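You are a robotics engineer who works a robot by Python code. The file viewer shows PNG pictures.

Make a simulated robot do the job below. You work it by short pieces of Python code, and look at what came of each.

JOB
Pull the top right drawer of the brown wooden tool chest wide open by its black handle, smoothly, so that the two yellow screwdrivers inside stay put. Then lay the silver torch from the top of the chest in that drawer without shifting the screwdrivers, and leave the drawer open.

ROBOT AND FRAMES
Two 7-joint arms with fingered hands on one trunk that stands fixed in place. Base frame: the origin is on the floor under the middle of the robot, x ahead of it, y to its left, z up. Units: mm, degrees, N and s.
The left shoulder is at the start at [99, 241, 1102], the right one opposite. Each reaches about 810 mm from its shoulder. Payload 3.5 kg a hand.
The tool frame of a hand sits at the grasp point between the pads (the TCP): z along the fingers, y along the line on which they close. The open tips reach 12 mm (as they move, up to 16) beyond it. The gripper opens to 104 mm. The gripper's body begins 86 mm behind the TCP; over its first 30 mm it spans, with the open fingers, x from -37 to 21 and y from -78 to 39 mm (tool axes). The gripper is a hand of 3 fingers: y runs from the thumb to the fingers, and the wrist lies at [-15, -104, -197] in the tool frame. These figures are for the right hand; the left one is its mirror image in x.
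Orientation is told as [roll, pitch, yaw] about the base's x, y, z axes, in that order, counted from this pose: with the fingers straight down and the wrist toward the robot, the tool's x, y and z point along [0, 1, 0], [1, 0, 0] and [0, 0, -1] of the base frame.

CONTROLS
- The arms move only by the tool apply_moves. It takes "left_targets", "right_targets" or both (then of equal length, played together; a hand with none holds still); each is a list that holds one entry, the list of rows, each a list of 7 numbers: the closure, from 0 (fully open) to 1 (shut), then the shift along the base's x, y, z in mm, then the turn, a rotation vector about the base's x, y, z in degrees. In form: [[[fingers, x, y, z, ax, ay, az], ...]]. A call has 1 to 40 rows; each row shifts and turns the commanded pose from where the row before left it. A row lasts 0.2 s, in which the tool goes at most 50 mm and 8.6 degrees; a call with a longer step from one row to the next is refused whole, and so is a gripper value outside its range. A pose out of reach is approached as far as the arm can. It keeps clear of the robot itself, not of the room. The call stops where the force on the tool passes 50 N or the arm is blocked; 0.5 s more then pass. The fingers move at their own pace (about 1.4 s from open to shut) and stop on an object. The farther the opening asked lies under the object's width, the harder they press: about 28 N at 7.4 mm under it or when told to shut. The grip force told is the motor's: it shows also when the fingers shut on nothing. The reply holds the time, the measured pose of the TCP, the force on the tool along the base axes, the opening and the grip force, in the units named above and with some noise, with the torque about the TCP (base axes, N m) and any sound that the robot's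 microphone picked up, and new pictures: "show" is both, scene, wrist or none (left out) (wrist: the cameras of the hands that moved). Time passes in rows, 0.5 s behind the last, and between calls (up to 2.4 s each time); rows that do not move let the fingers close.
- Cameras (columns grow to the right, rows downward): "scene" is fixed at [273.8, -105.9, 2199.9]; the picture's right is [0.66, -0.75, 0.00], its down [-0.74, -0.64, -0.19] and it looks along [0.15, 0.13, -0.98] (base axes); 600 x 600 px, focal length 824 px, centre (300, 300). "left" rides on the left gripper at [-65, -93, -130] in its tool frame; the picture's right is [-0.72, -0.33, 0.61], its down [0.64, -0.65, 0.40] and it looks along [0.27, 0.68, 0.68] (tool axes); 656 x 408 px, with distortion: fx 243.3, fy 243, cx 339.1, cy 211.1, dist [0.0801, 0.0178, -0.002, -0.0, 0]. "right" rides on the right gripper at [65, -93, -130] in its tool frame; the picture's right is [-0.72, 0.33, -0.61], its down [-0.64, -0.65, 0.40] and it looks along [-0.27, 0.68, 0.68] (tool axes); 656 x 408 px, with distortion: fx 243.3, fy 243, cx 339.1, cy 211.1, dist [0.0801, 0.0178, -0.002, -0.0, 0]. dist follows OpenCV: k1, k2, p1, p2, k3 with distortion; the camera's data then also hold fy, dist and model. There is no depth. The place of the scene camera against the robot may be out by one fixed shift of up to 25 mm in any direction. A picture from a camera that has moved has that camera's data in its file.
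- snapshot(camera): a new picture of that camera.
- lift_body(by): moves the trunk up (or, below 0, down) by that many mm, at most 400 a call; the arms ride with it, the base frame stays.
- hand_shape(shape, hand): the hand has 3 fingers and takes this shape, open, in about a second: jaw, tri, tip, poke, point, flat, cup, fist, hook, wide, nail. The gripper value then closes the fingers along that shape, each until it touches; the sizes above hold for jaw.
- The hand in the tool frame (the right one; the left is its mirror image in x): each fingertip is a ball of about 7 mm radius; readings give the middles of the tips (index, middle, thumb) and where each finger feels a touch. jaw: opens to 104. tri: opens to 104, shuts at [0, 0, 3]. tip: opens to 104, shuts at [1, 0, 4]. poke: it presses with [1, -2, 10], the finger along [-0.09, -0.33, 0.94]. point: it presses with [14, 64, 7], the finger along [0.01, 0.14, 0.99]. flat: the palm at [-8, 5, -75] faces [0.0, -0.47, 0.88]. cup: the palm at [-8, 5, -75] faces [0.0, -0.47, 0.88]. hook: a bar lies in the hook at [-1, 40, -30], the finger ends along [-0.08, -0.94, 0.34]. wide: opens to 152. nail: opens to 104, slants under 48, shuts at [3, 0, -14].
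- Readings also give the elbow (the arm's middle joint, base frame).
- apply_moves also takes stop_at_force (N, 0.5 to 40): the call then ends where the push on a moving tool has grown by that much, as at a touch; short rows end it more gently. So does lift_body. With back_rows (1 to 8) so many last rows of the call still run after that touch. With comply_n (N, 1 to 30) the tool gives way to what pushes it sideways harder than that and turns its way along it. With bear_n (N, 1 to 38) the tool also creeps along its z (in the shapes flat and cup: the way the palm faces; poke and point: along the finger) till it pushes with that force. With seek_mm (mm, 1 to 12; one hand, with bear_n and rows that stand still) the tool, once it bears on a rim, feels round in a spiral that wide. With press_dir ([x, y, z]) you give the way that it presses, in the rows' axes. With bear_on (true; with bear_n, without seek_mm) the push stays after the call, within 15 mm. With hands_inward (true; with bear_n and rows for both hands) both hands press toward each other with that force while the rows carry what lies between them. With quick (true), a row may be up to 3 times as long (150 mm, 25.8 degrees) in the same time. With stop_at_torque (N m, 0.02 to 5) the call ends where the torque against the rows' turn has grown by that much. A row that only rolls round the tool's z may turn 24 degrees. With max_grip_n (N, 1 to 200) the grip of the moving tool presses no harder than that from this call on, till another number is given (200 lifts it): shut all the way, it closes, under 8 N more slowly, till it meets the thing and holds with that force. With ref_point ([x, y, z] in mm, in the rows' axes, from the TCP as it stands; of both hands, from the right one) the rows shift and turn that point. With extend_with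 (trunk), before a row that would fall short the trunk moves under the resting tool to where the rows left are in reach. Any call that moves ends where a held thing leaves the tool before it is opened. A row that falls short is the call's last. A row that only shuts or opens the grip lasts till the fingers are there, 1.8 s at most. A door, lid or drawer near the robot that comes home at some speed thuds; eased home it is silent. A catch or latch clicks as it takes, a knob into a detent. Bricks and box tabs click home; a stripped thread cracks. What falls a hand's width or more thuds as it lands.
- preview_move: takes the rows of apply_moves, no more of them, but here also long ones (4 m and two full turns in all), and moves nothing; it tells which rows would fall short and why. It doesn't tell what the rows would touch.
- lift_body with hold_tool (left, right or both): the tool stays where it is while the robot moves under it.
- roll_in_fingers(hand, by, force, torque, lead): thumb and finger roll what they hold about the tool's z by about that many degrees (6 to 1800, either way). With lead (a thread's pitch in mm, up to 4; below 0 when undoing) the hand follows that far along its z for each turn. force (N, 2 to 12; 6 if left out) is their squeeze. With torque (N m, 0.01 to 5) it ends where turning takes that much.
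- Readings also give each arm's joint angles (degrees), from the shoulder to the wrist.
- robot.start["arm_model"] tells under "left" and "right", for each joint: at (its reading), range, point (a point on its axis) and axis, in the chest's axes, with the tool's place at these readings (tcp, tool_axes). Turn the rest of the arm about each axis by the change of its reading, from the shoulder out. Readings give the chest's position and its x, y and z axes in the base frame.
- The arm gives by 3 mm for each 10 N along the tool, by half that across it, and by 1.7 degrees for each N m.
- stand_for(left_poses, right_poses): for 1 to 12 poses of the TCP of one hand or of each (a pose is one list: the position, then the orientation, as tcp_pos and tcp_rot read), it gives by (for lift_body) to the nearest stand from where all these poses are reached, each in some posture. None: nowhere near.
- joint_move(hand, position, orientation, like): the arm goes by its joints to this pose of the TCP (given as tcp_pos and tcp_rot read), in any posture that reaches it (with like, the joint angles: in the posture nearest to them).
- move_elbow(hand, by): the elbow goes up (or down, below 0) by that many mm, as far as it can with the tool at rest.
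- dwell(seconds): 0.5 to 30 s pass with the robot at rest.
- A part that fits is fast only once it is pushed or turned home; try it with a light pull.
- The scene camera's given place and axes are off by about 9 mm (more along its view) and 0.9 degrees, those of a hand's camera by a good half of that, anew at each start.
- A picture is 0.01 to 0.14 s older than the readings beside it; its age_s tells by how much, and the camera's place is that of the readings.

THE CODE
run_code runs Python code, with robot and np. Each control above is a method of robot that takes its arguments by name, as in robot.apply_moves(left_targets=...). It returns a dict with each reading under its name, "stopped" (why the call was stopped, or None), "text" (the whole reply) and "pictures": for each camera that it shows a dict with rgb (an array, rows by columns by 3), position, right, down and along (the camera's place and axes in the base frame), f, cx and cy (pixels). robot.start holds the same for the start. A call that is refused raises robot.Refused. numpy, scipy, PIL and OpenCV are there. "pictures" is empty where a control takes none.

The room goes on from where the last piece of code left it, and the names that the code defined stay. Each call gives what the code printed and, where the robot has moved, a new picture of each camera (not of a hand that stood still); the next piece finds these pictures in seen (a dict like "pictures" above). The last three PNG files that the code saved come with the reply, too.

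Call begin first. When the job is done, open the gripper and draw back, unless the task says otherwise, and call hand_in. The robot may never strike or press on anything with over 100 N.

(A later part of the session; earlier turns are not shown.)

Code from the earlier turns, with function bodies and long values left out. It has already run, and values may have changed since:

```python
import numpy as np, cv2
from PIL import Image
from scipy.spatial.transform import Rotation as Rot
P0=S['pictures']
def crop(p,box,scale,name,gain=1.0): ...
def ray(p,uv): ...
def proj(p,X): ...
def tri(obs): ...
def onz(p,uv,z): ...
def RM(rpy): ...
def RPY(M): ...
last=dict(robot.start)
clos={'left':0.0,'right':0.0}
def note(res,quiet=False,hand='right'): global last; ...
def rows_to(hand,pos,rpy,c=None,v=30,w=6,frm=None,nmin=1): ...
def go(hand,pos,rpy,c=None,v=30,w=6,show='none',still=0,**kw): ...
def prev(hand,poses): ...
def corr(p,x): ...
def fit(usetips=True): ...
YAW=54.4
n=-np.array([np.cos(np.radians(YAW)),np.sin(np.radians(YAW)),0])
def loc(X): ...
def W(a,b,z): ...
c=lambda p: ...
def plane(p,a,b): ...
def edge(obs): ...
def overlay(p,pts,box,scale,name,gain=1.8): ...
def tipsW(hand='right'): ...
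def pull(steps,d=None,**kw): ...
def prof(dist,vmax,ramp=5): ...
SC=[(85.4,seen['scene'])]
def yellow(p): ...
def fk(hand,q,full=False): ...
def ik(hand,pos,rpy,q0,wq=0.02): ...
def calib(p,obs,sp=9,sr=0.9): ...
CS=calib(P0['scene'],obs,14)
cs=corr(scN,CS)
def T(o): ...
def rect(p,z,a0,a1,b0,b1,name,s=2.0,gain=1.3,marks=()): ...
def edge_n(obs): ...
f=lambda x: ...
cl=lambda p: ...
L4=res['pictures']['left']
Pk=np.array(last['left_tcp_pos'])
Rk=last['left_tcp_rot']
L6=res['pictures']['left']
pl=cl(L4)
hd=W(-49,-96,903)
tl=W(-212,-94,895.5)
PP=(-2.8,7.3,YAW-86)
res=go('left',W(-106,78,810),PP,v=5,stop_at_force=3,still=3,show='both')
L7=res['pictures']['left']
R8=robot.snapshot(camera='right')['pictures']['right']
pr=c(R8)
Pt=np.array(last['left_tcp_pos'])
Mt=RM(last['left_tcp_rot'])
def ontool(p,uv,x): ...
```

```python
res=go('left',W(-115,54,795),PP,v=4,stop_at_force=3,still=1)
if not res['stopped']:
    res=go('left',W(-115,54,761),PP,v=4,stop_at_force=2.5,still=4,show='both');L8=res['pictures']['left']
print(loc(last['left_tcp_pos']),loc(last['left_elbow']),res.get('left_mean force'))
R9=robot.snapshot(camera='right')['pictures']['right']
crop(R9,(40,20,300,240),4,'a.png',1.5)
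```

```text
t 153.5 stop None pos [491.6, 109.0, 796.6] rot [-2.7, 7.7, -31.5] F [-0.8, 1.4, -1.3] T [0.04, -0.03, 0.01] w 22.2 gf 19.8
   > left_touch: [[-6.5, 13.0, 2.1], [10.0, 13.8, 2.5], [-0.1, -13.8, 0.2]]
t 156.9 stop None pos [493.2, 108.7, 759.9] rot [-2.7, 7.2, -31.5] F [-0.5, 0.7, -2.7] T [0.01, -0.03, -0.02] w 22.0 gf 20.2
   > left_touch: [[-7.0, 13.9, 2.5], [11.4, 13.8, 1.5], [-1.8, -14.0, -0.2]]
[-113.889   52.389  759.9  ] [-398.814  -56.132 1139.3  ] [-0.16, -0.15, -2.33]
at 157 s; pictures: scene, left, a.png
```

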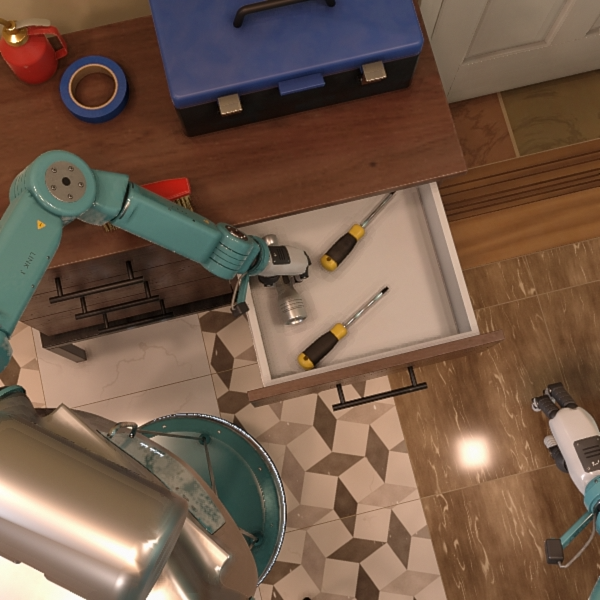

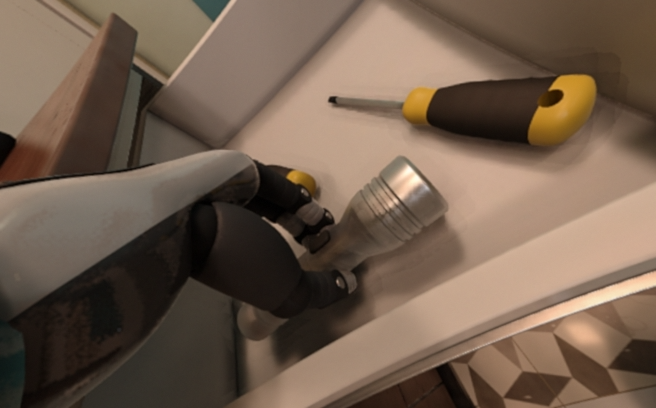

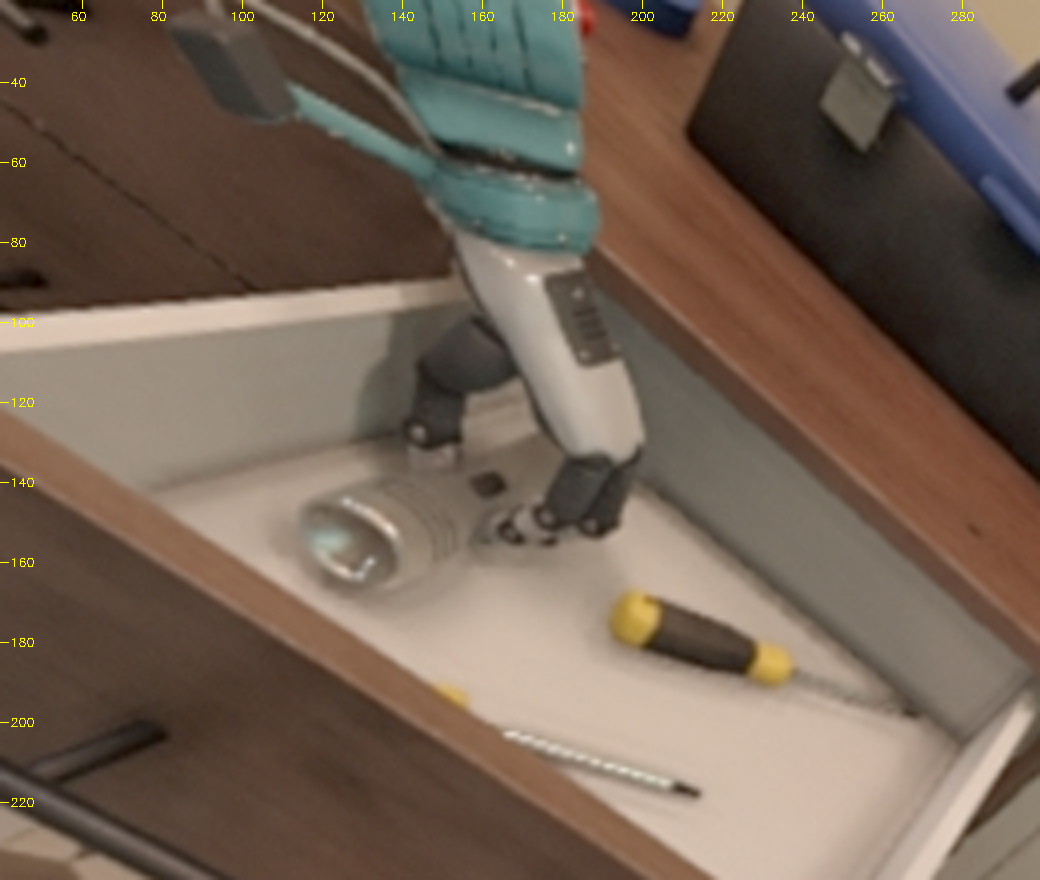

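```python
for i in range(14):
    st=1.5 if i<3 else 1.0
    res=robot.apply_moves(left_targets=[[[1.0,0,0,-st/2,0,0,0]]*2+[[1.0,0,0,0,0,0,0]]*4]);note(res,True)
    print(loc(res['left_tcp_pos']).round(1),res['left_mean force'],res['left_wrist_torque'],res['stopped'])
    if res['left_mean force'][2]>0.2 or res['stopped']:break
res=note(robot.apply_moves(left_targets=[[[1.0,0,0,0,0,0,0]]*2],show='wrist'),hand='left');L9=res['pictures']['left']
crop(L9,(230,130,480,350),4,'a.png',1.5)
```

```text
[-114.7   53.3  757.6] [0.14, 0.0, -2.08] [-0.02, -0.02, 0.04] None
[-116.5   52.4  757.2] [0.03, -0.06, -2.33] [0.03, -0.02, 0.0] None
[-116.8   52.5  755.9] [-0.23, 0.1, -1.94] [0.0, 0.01, -0.03] None
[-114.2   53.7  754.1] [0.24, -0.04, -2.15] [0.03, 0.01, -0.03] None
[-114.9   55.1  753.5] [-0.05, -0.05, -1.89] [-0.01, -0.05, -0.02] None
[-113.7   53.5  752.3] [-0.19, -0.02, -1.67] [0.02, 0.03, -0.01] None
[-114.7   55.4  751.5] [0.16, 0.11, -1.95] [-0.04, 0.0, -0.02] None
[-115.5   53.6  750. ] [0.25, 0.14, -2.36] [0.05, -0.01, -0.02] None
[-113.6   53.9  749.4] [0.11, -0.33, -2.11] [0.06, 0.01, 0.02] None
[-114.3   54.2  748.2] [-0.19, -0.23, -1.96] [0.04, -0.02, 0.01] None
[-116.    54.4  746.6] [0.11, 0.08, -1.41] [-0.01, 0.01, -0.01] None
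[-116.    54.4  746.5] [-0.06, -0.29, -0.85] [0.01, -0.01, 0.0] None
[-115.9   54.4  746.2] [-0.29, 0.27, 1.89] [0.0, -0.01, -0.01] None
t 174.5 stop None pos [490.4, 108.2, 746.2] rot [-2.9, 7.1, -31.5] F [0.4, 0.0, 2.6] T [-0.02, -0.03, 0.0] w 22.5 gf 20.0
   > left_touch: [[-5.6, 13.0, 2.6], [11.3, 12.7, 1.8], [-0.3, -14.1, -1.8]]
at 175 s; pictures: scene, left, a.png
```

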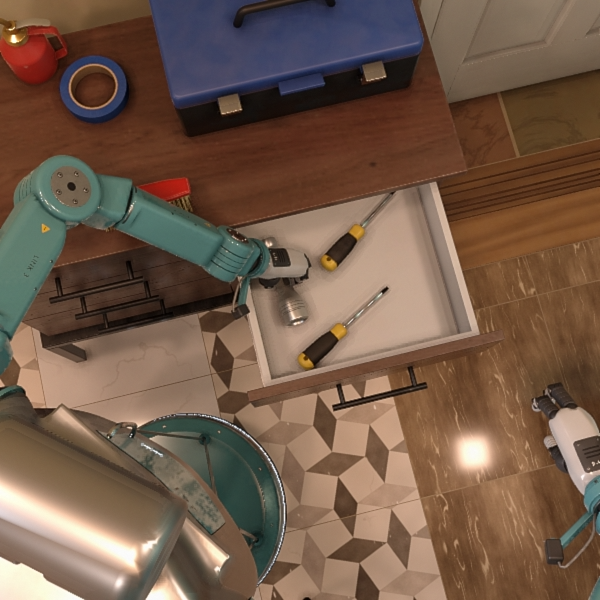

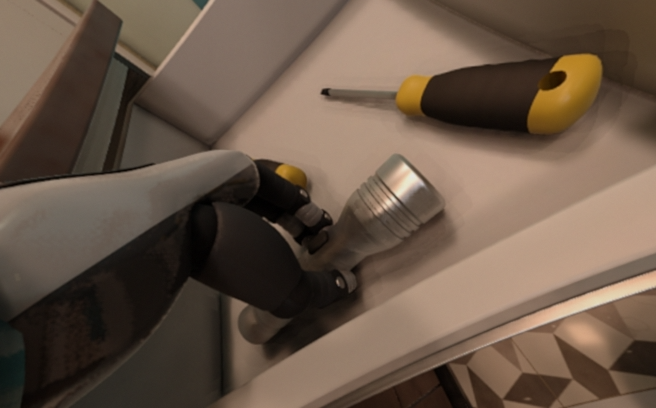

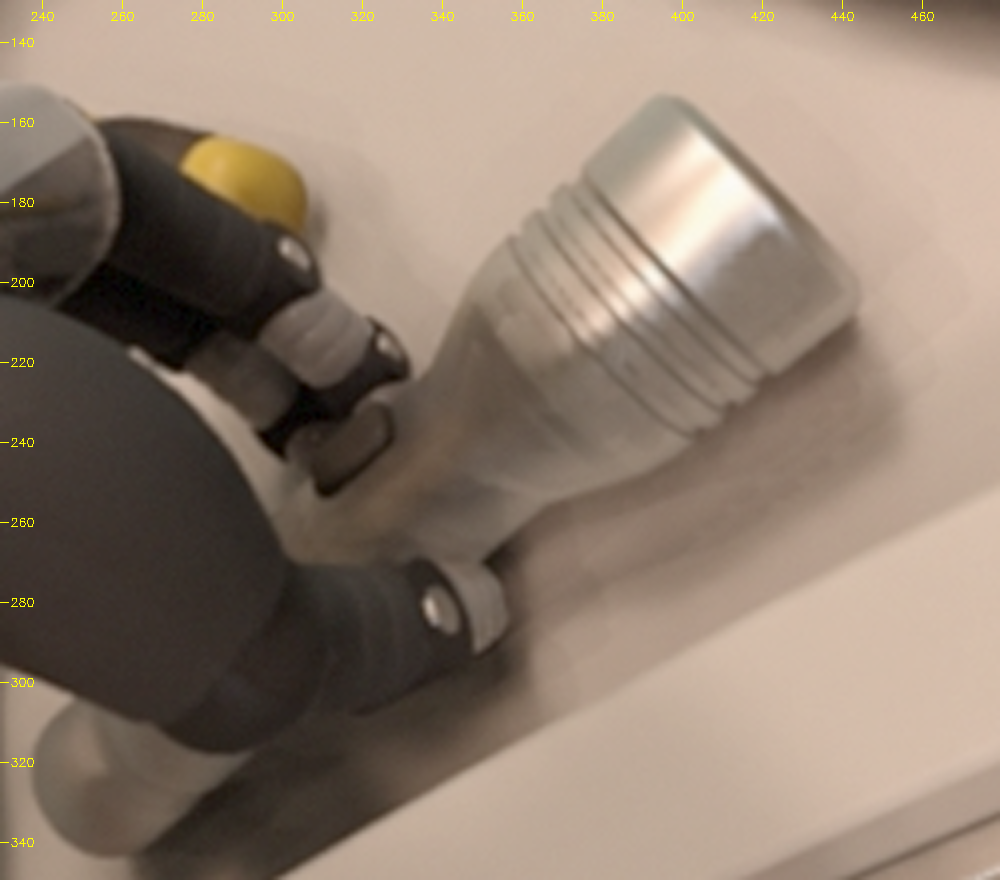

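```python
note(robot.apply_moves(left_targets=[[[1.0,0,0,0.4,0,0,0]]+[[1.0,0,0,0,0,0,0]]*3],max_grip_n=8),hand='left')
res=note(robot.apply_moves(left_targets=[[[cc,0,0,0,0,0,0] for cc in(0.80,0.78,0.76,0.745,0.73,0.715,0.70,0.68,0.66,0.66,0.66)]],show='wrist'),hand='left');La=res['pictures']['left']
clos['left']=0.66
note(robot.dwell(seconds=2),hand='left')
Lb=robot.snapshot(camera='left')['pictures']['left']
crop(La,(230,130,480,350),4,'a.png',1.5);crop(Lb,(230,130,480,350),4,'b.png',1.5)
```

```text
t 175.7 stop None pos [491.0, 107.7, 746.7] rot [-2.8, 7.2, -31.5] F [0.3, -0.3, 1.3] T [-0.01, -0.06, 0.06] w 24.9 gf 7.9
   > left_touch: [[-5.3, 13.3, 2.2], [10.9, 12.1, 2.0], [0.2, -15.5, -0.7]]
t 178.1 stop None pos [490.6, 108.6, 746.1] rot [-2.8, 7.1, -31.5] F [-0.3, -0.5, 0.7] T [-0.02, 0.0, 0.0] w 35.4 gf 0.0
   > left_touch: [[-2.9, 27.5, 11.2], -, -]
t 180.1 stop None pos [490.5, 108.7, 745.8] rot [-2.8, 7.1, -31.5] F [0.0, 1.2, 0.1] T [-0.03, -0.03, 0.03] w 36.7 gf 0.0
at 180 s; pictures: scene, left, a.png, b.png
```

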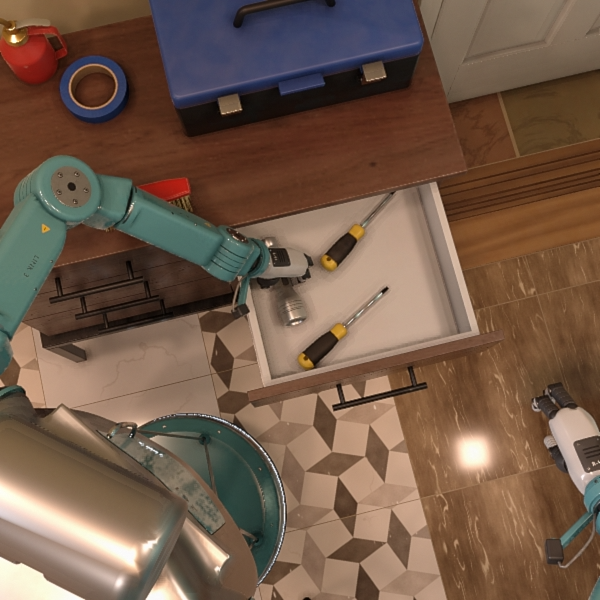

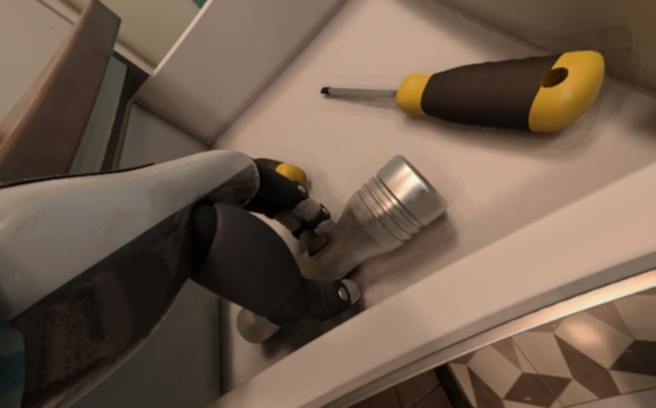

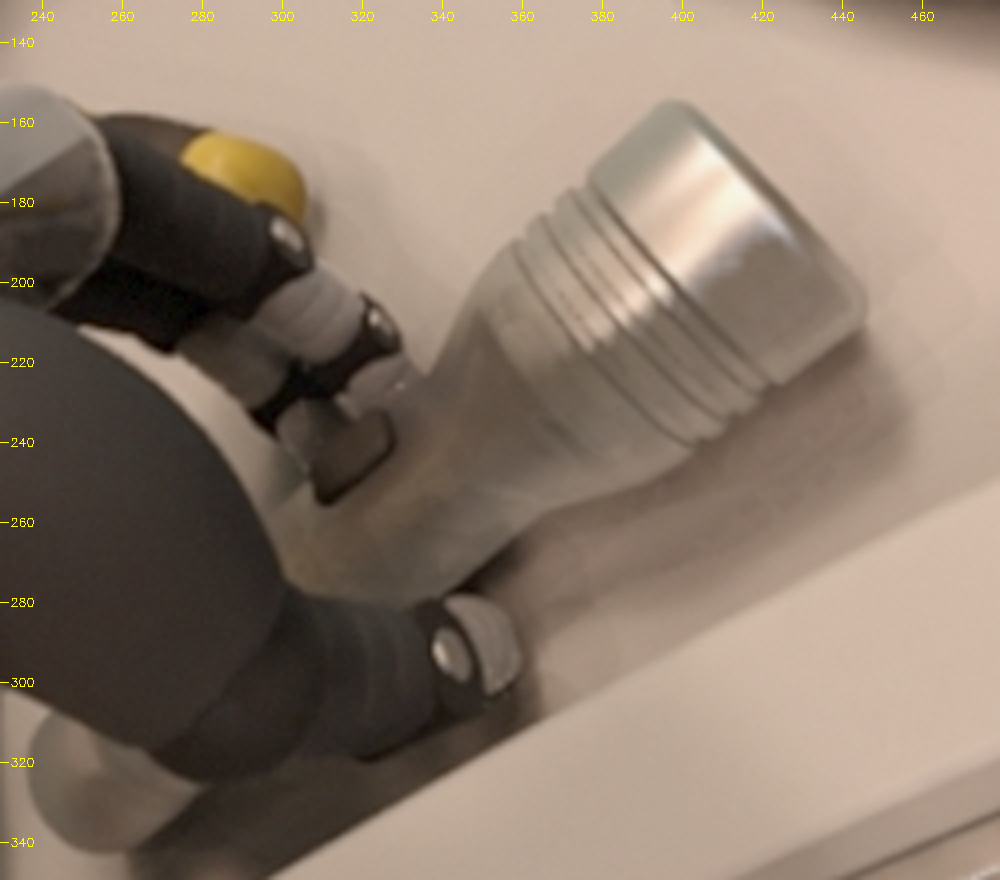

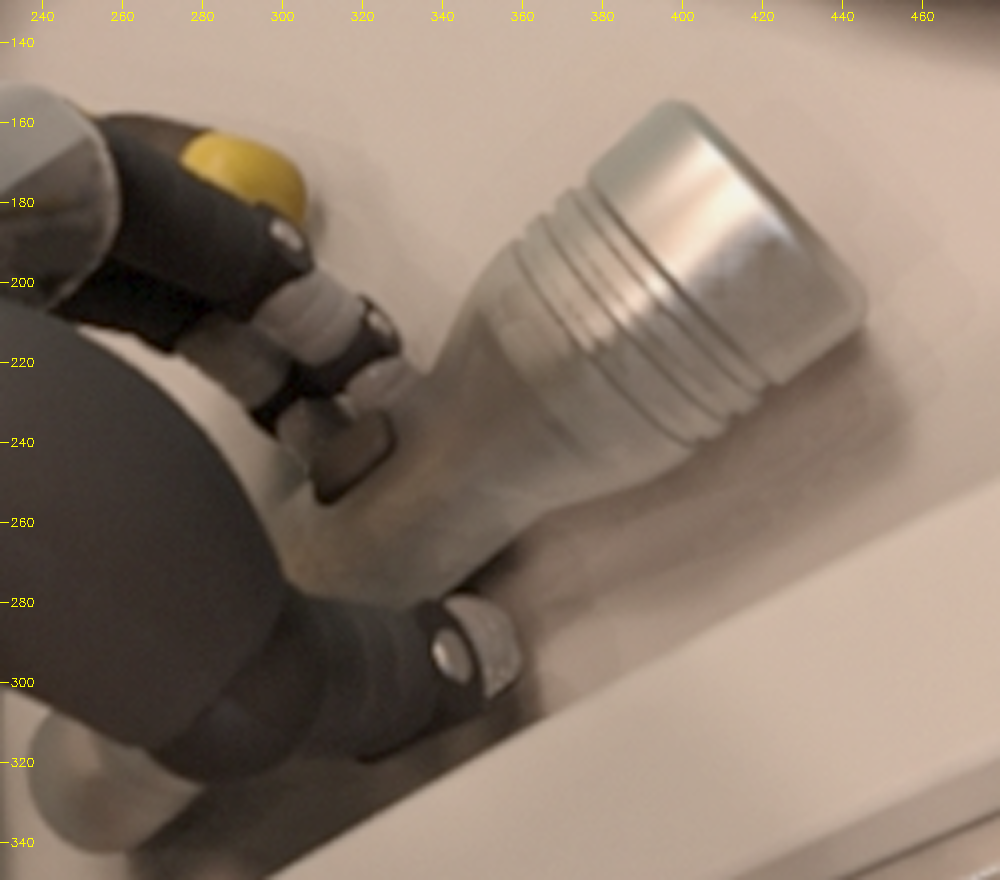

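```python
note(robot.apply_moves(left_targets=[[[0.66,0,0,1.5,0,0,0]]*2+[[0.63,0,0,0,0,0,0],[0.6,0,0,0,0,0,0],[0.6,0,0,0,0,0,0]]]),hand='left');clos['left']=0.6
res=note(robot.apply_moves(left_targets=[[[0.6,0,0,dz,0,0,0] for dz in(1,2,3,4,4,4,4,4,4,4,3,2)]],stop_at_force=3),hand='left')
if not res['stopped']:
    res=go('left',W(-108,70,860),PP,v=10,stop_at_force=4)
if not res['stopped']:
    res=go('left',W(-108,75,1020),PP,v=25,show='wrist')
```

```text
t 181.4 stop None pos [490.6, 109.0, 749.3] rot [-2.8, 7.1, -31.5] F [0.0, 0.5, -0.5] T [0.0, -0.01, 0.03] w 40.6 gf 0.0
t 184.3 stop None pos [490.3, 107.3, 787.7] rot [-2.8, 7.1, -31.5] F [0.3, -0.2, -0.2] T [0.02, 0.04, -0.01] w 40.6 gf 0.1
t 187.8 stop None pos [489.7, 91.8, 860.5] rot [-2.8, 7.1, -31.5] F [0.3, -0.4, -0.2] T [0.01, -0.01, 0.0] w 40.6 gf 0.1
t 190.1 stop None pos [484.9, 87.5, 1019.7] rot [-2.8, 7.1, -31.5] F [-0.2, -0.1, -0.4] T [0.01, -0.01, 0.01] w 40.6 gf 0.0
at 190 s; pictures: scene, left
```

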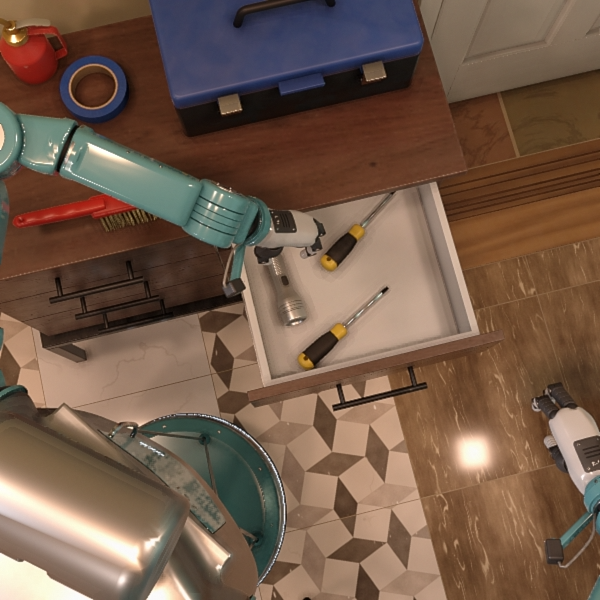

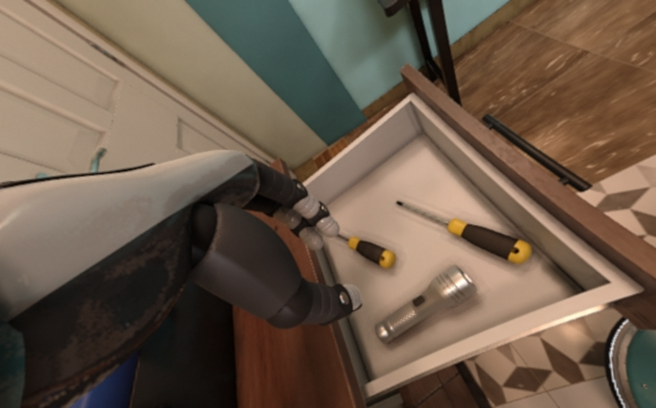

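```python
r=prev('left',[((470,200,1200),(0,3,-10))])
if 'every row' in r['text']: go('left',(470,200,1200),(0,3,-10),v=30)
note(robot.apply_moves(left_targets=[[[0,0,0,0,0,0,0]]*2],right_targets=[[[0,0,0,0,0,0,0]]*2]),hand='left')
A=robot.snapshot(camera='scene')['pictures']['scene']
robot.dwell(seconds=4)
B=robot.snapshot(camera='scene')['pictures']['scene']
for d,p in [SC[-1],(299,A),(299,B)]:
    print([np.round(loc(onz(corr(p,CS),uv,745))[:2],1) for uv,a in yellow(p)])
print('torch region change',np.abs(A['rgb'][235:335,255:315].astype(int)-B['rgb'][235:335,255:315]).mean())
crop(B,(190,140,520,430),3,'a.png',1.3)
Image.fromarray(np.hstack([P0['scene']['rgb'],B['rgb']])).save('b.png')
```

```text
every row is in reach
left fingertips at the last pose, as now bent (base frame): [[496.0, 189.0, 1194.0], [499.0, 205.0, 1194.0], [441.0, 205.0, 1198.0]]
t 192.6 stop None pos [468.9, 200.6, 1200.6] rot [0.0, 3.4, -10.3] F [-1.1, 0.2, -0.2] T [0.0, 0.03, 0.07] w 40.6 gf 0.0
t 198.0 stop None pos [468.6, 200.2, 1200.5] rot [0.0, 3.4, -10.5] F [-0.5, -0.3, -0.3] T [0.01, -0.02, -0.01] w 94.8 gf 0.0
[array([41. , -2.8]), array([-24.6,  42.1]), array([-36.5, 166.9]), array([-109.2,  205.7])]
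[array([41.1, -2.8]), array([-24.7,  42.4]), array([-36.5, 167. ]), array([-109.3,  205.9])]
[array([41.1, -2.7]), array([-24.7,  42.3]), array([-36.5, 167. ]), array([-109.4,  205.6])]
torch region change 0.802
at 203 s; pictures: scene, right, left, a.png, b.png
```

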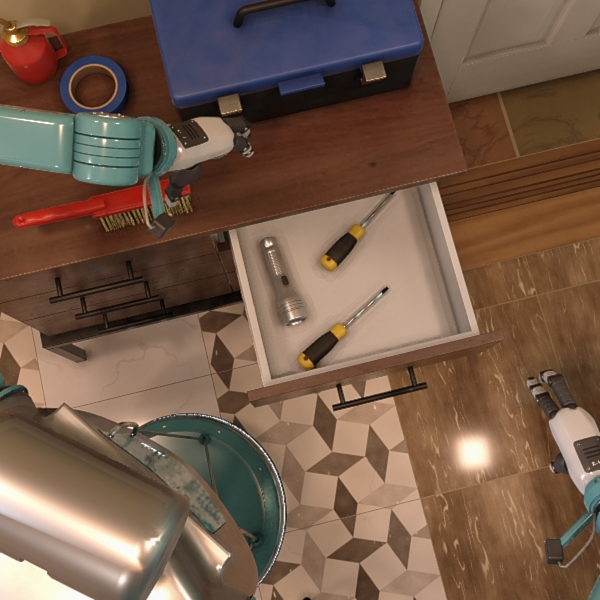

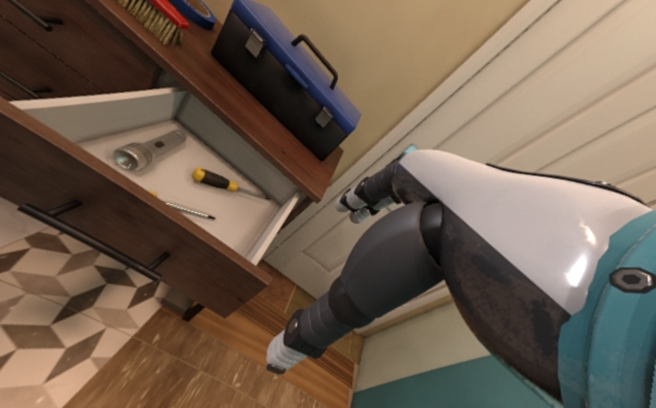

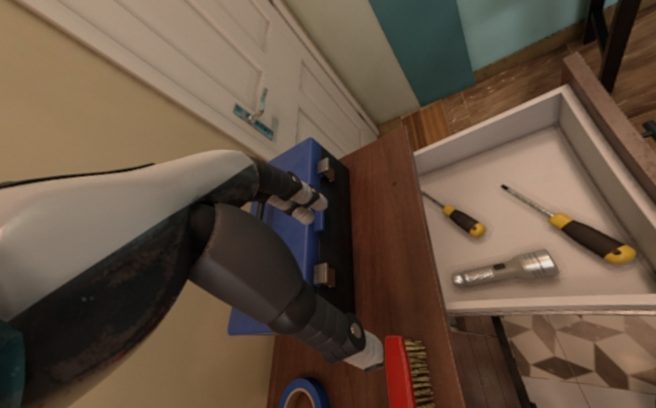

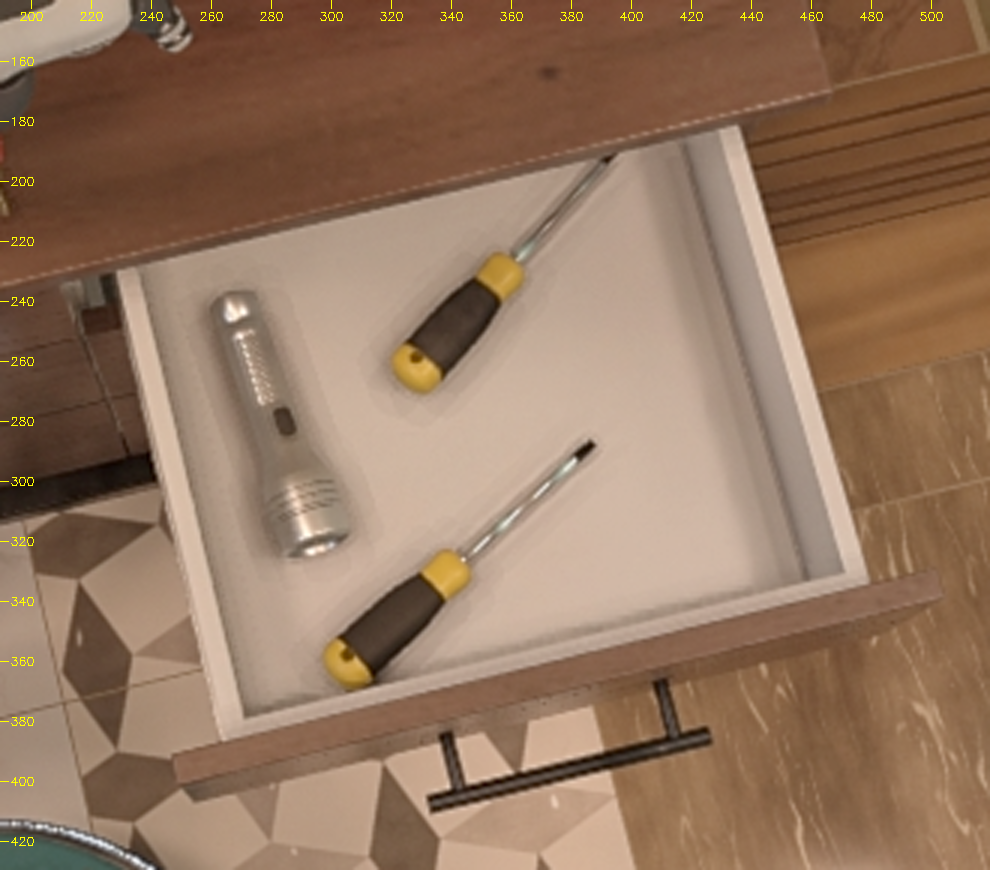

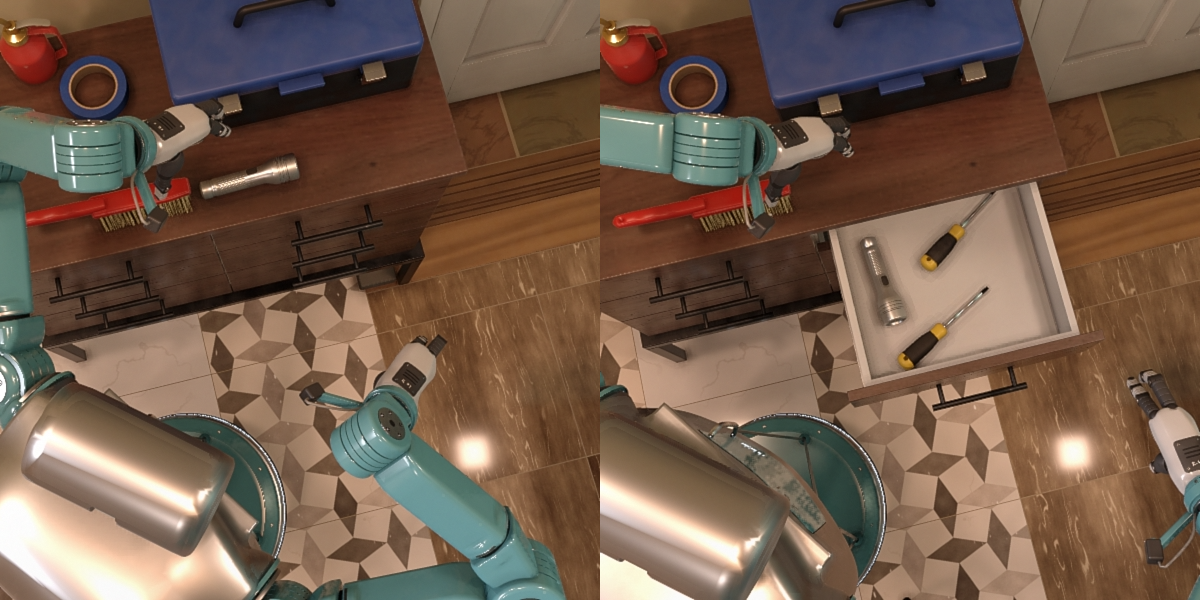

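Request:
hand_in()

```text
Handed in.
```

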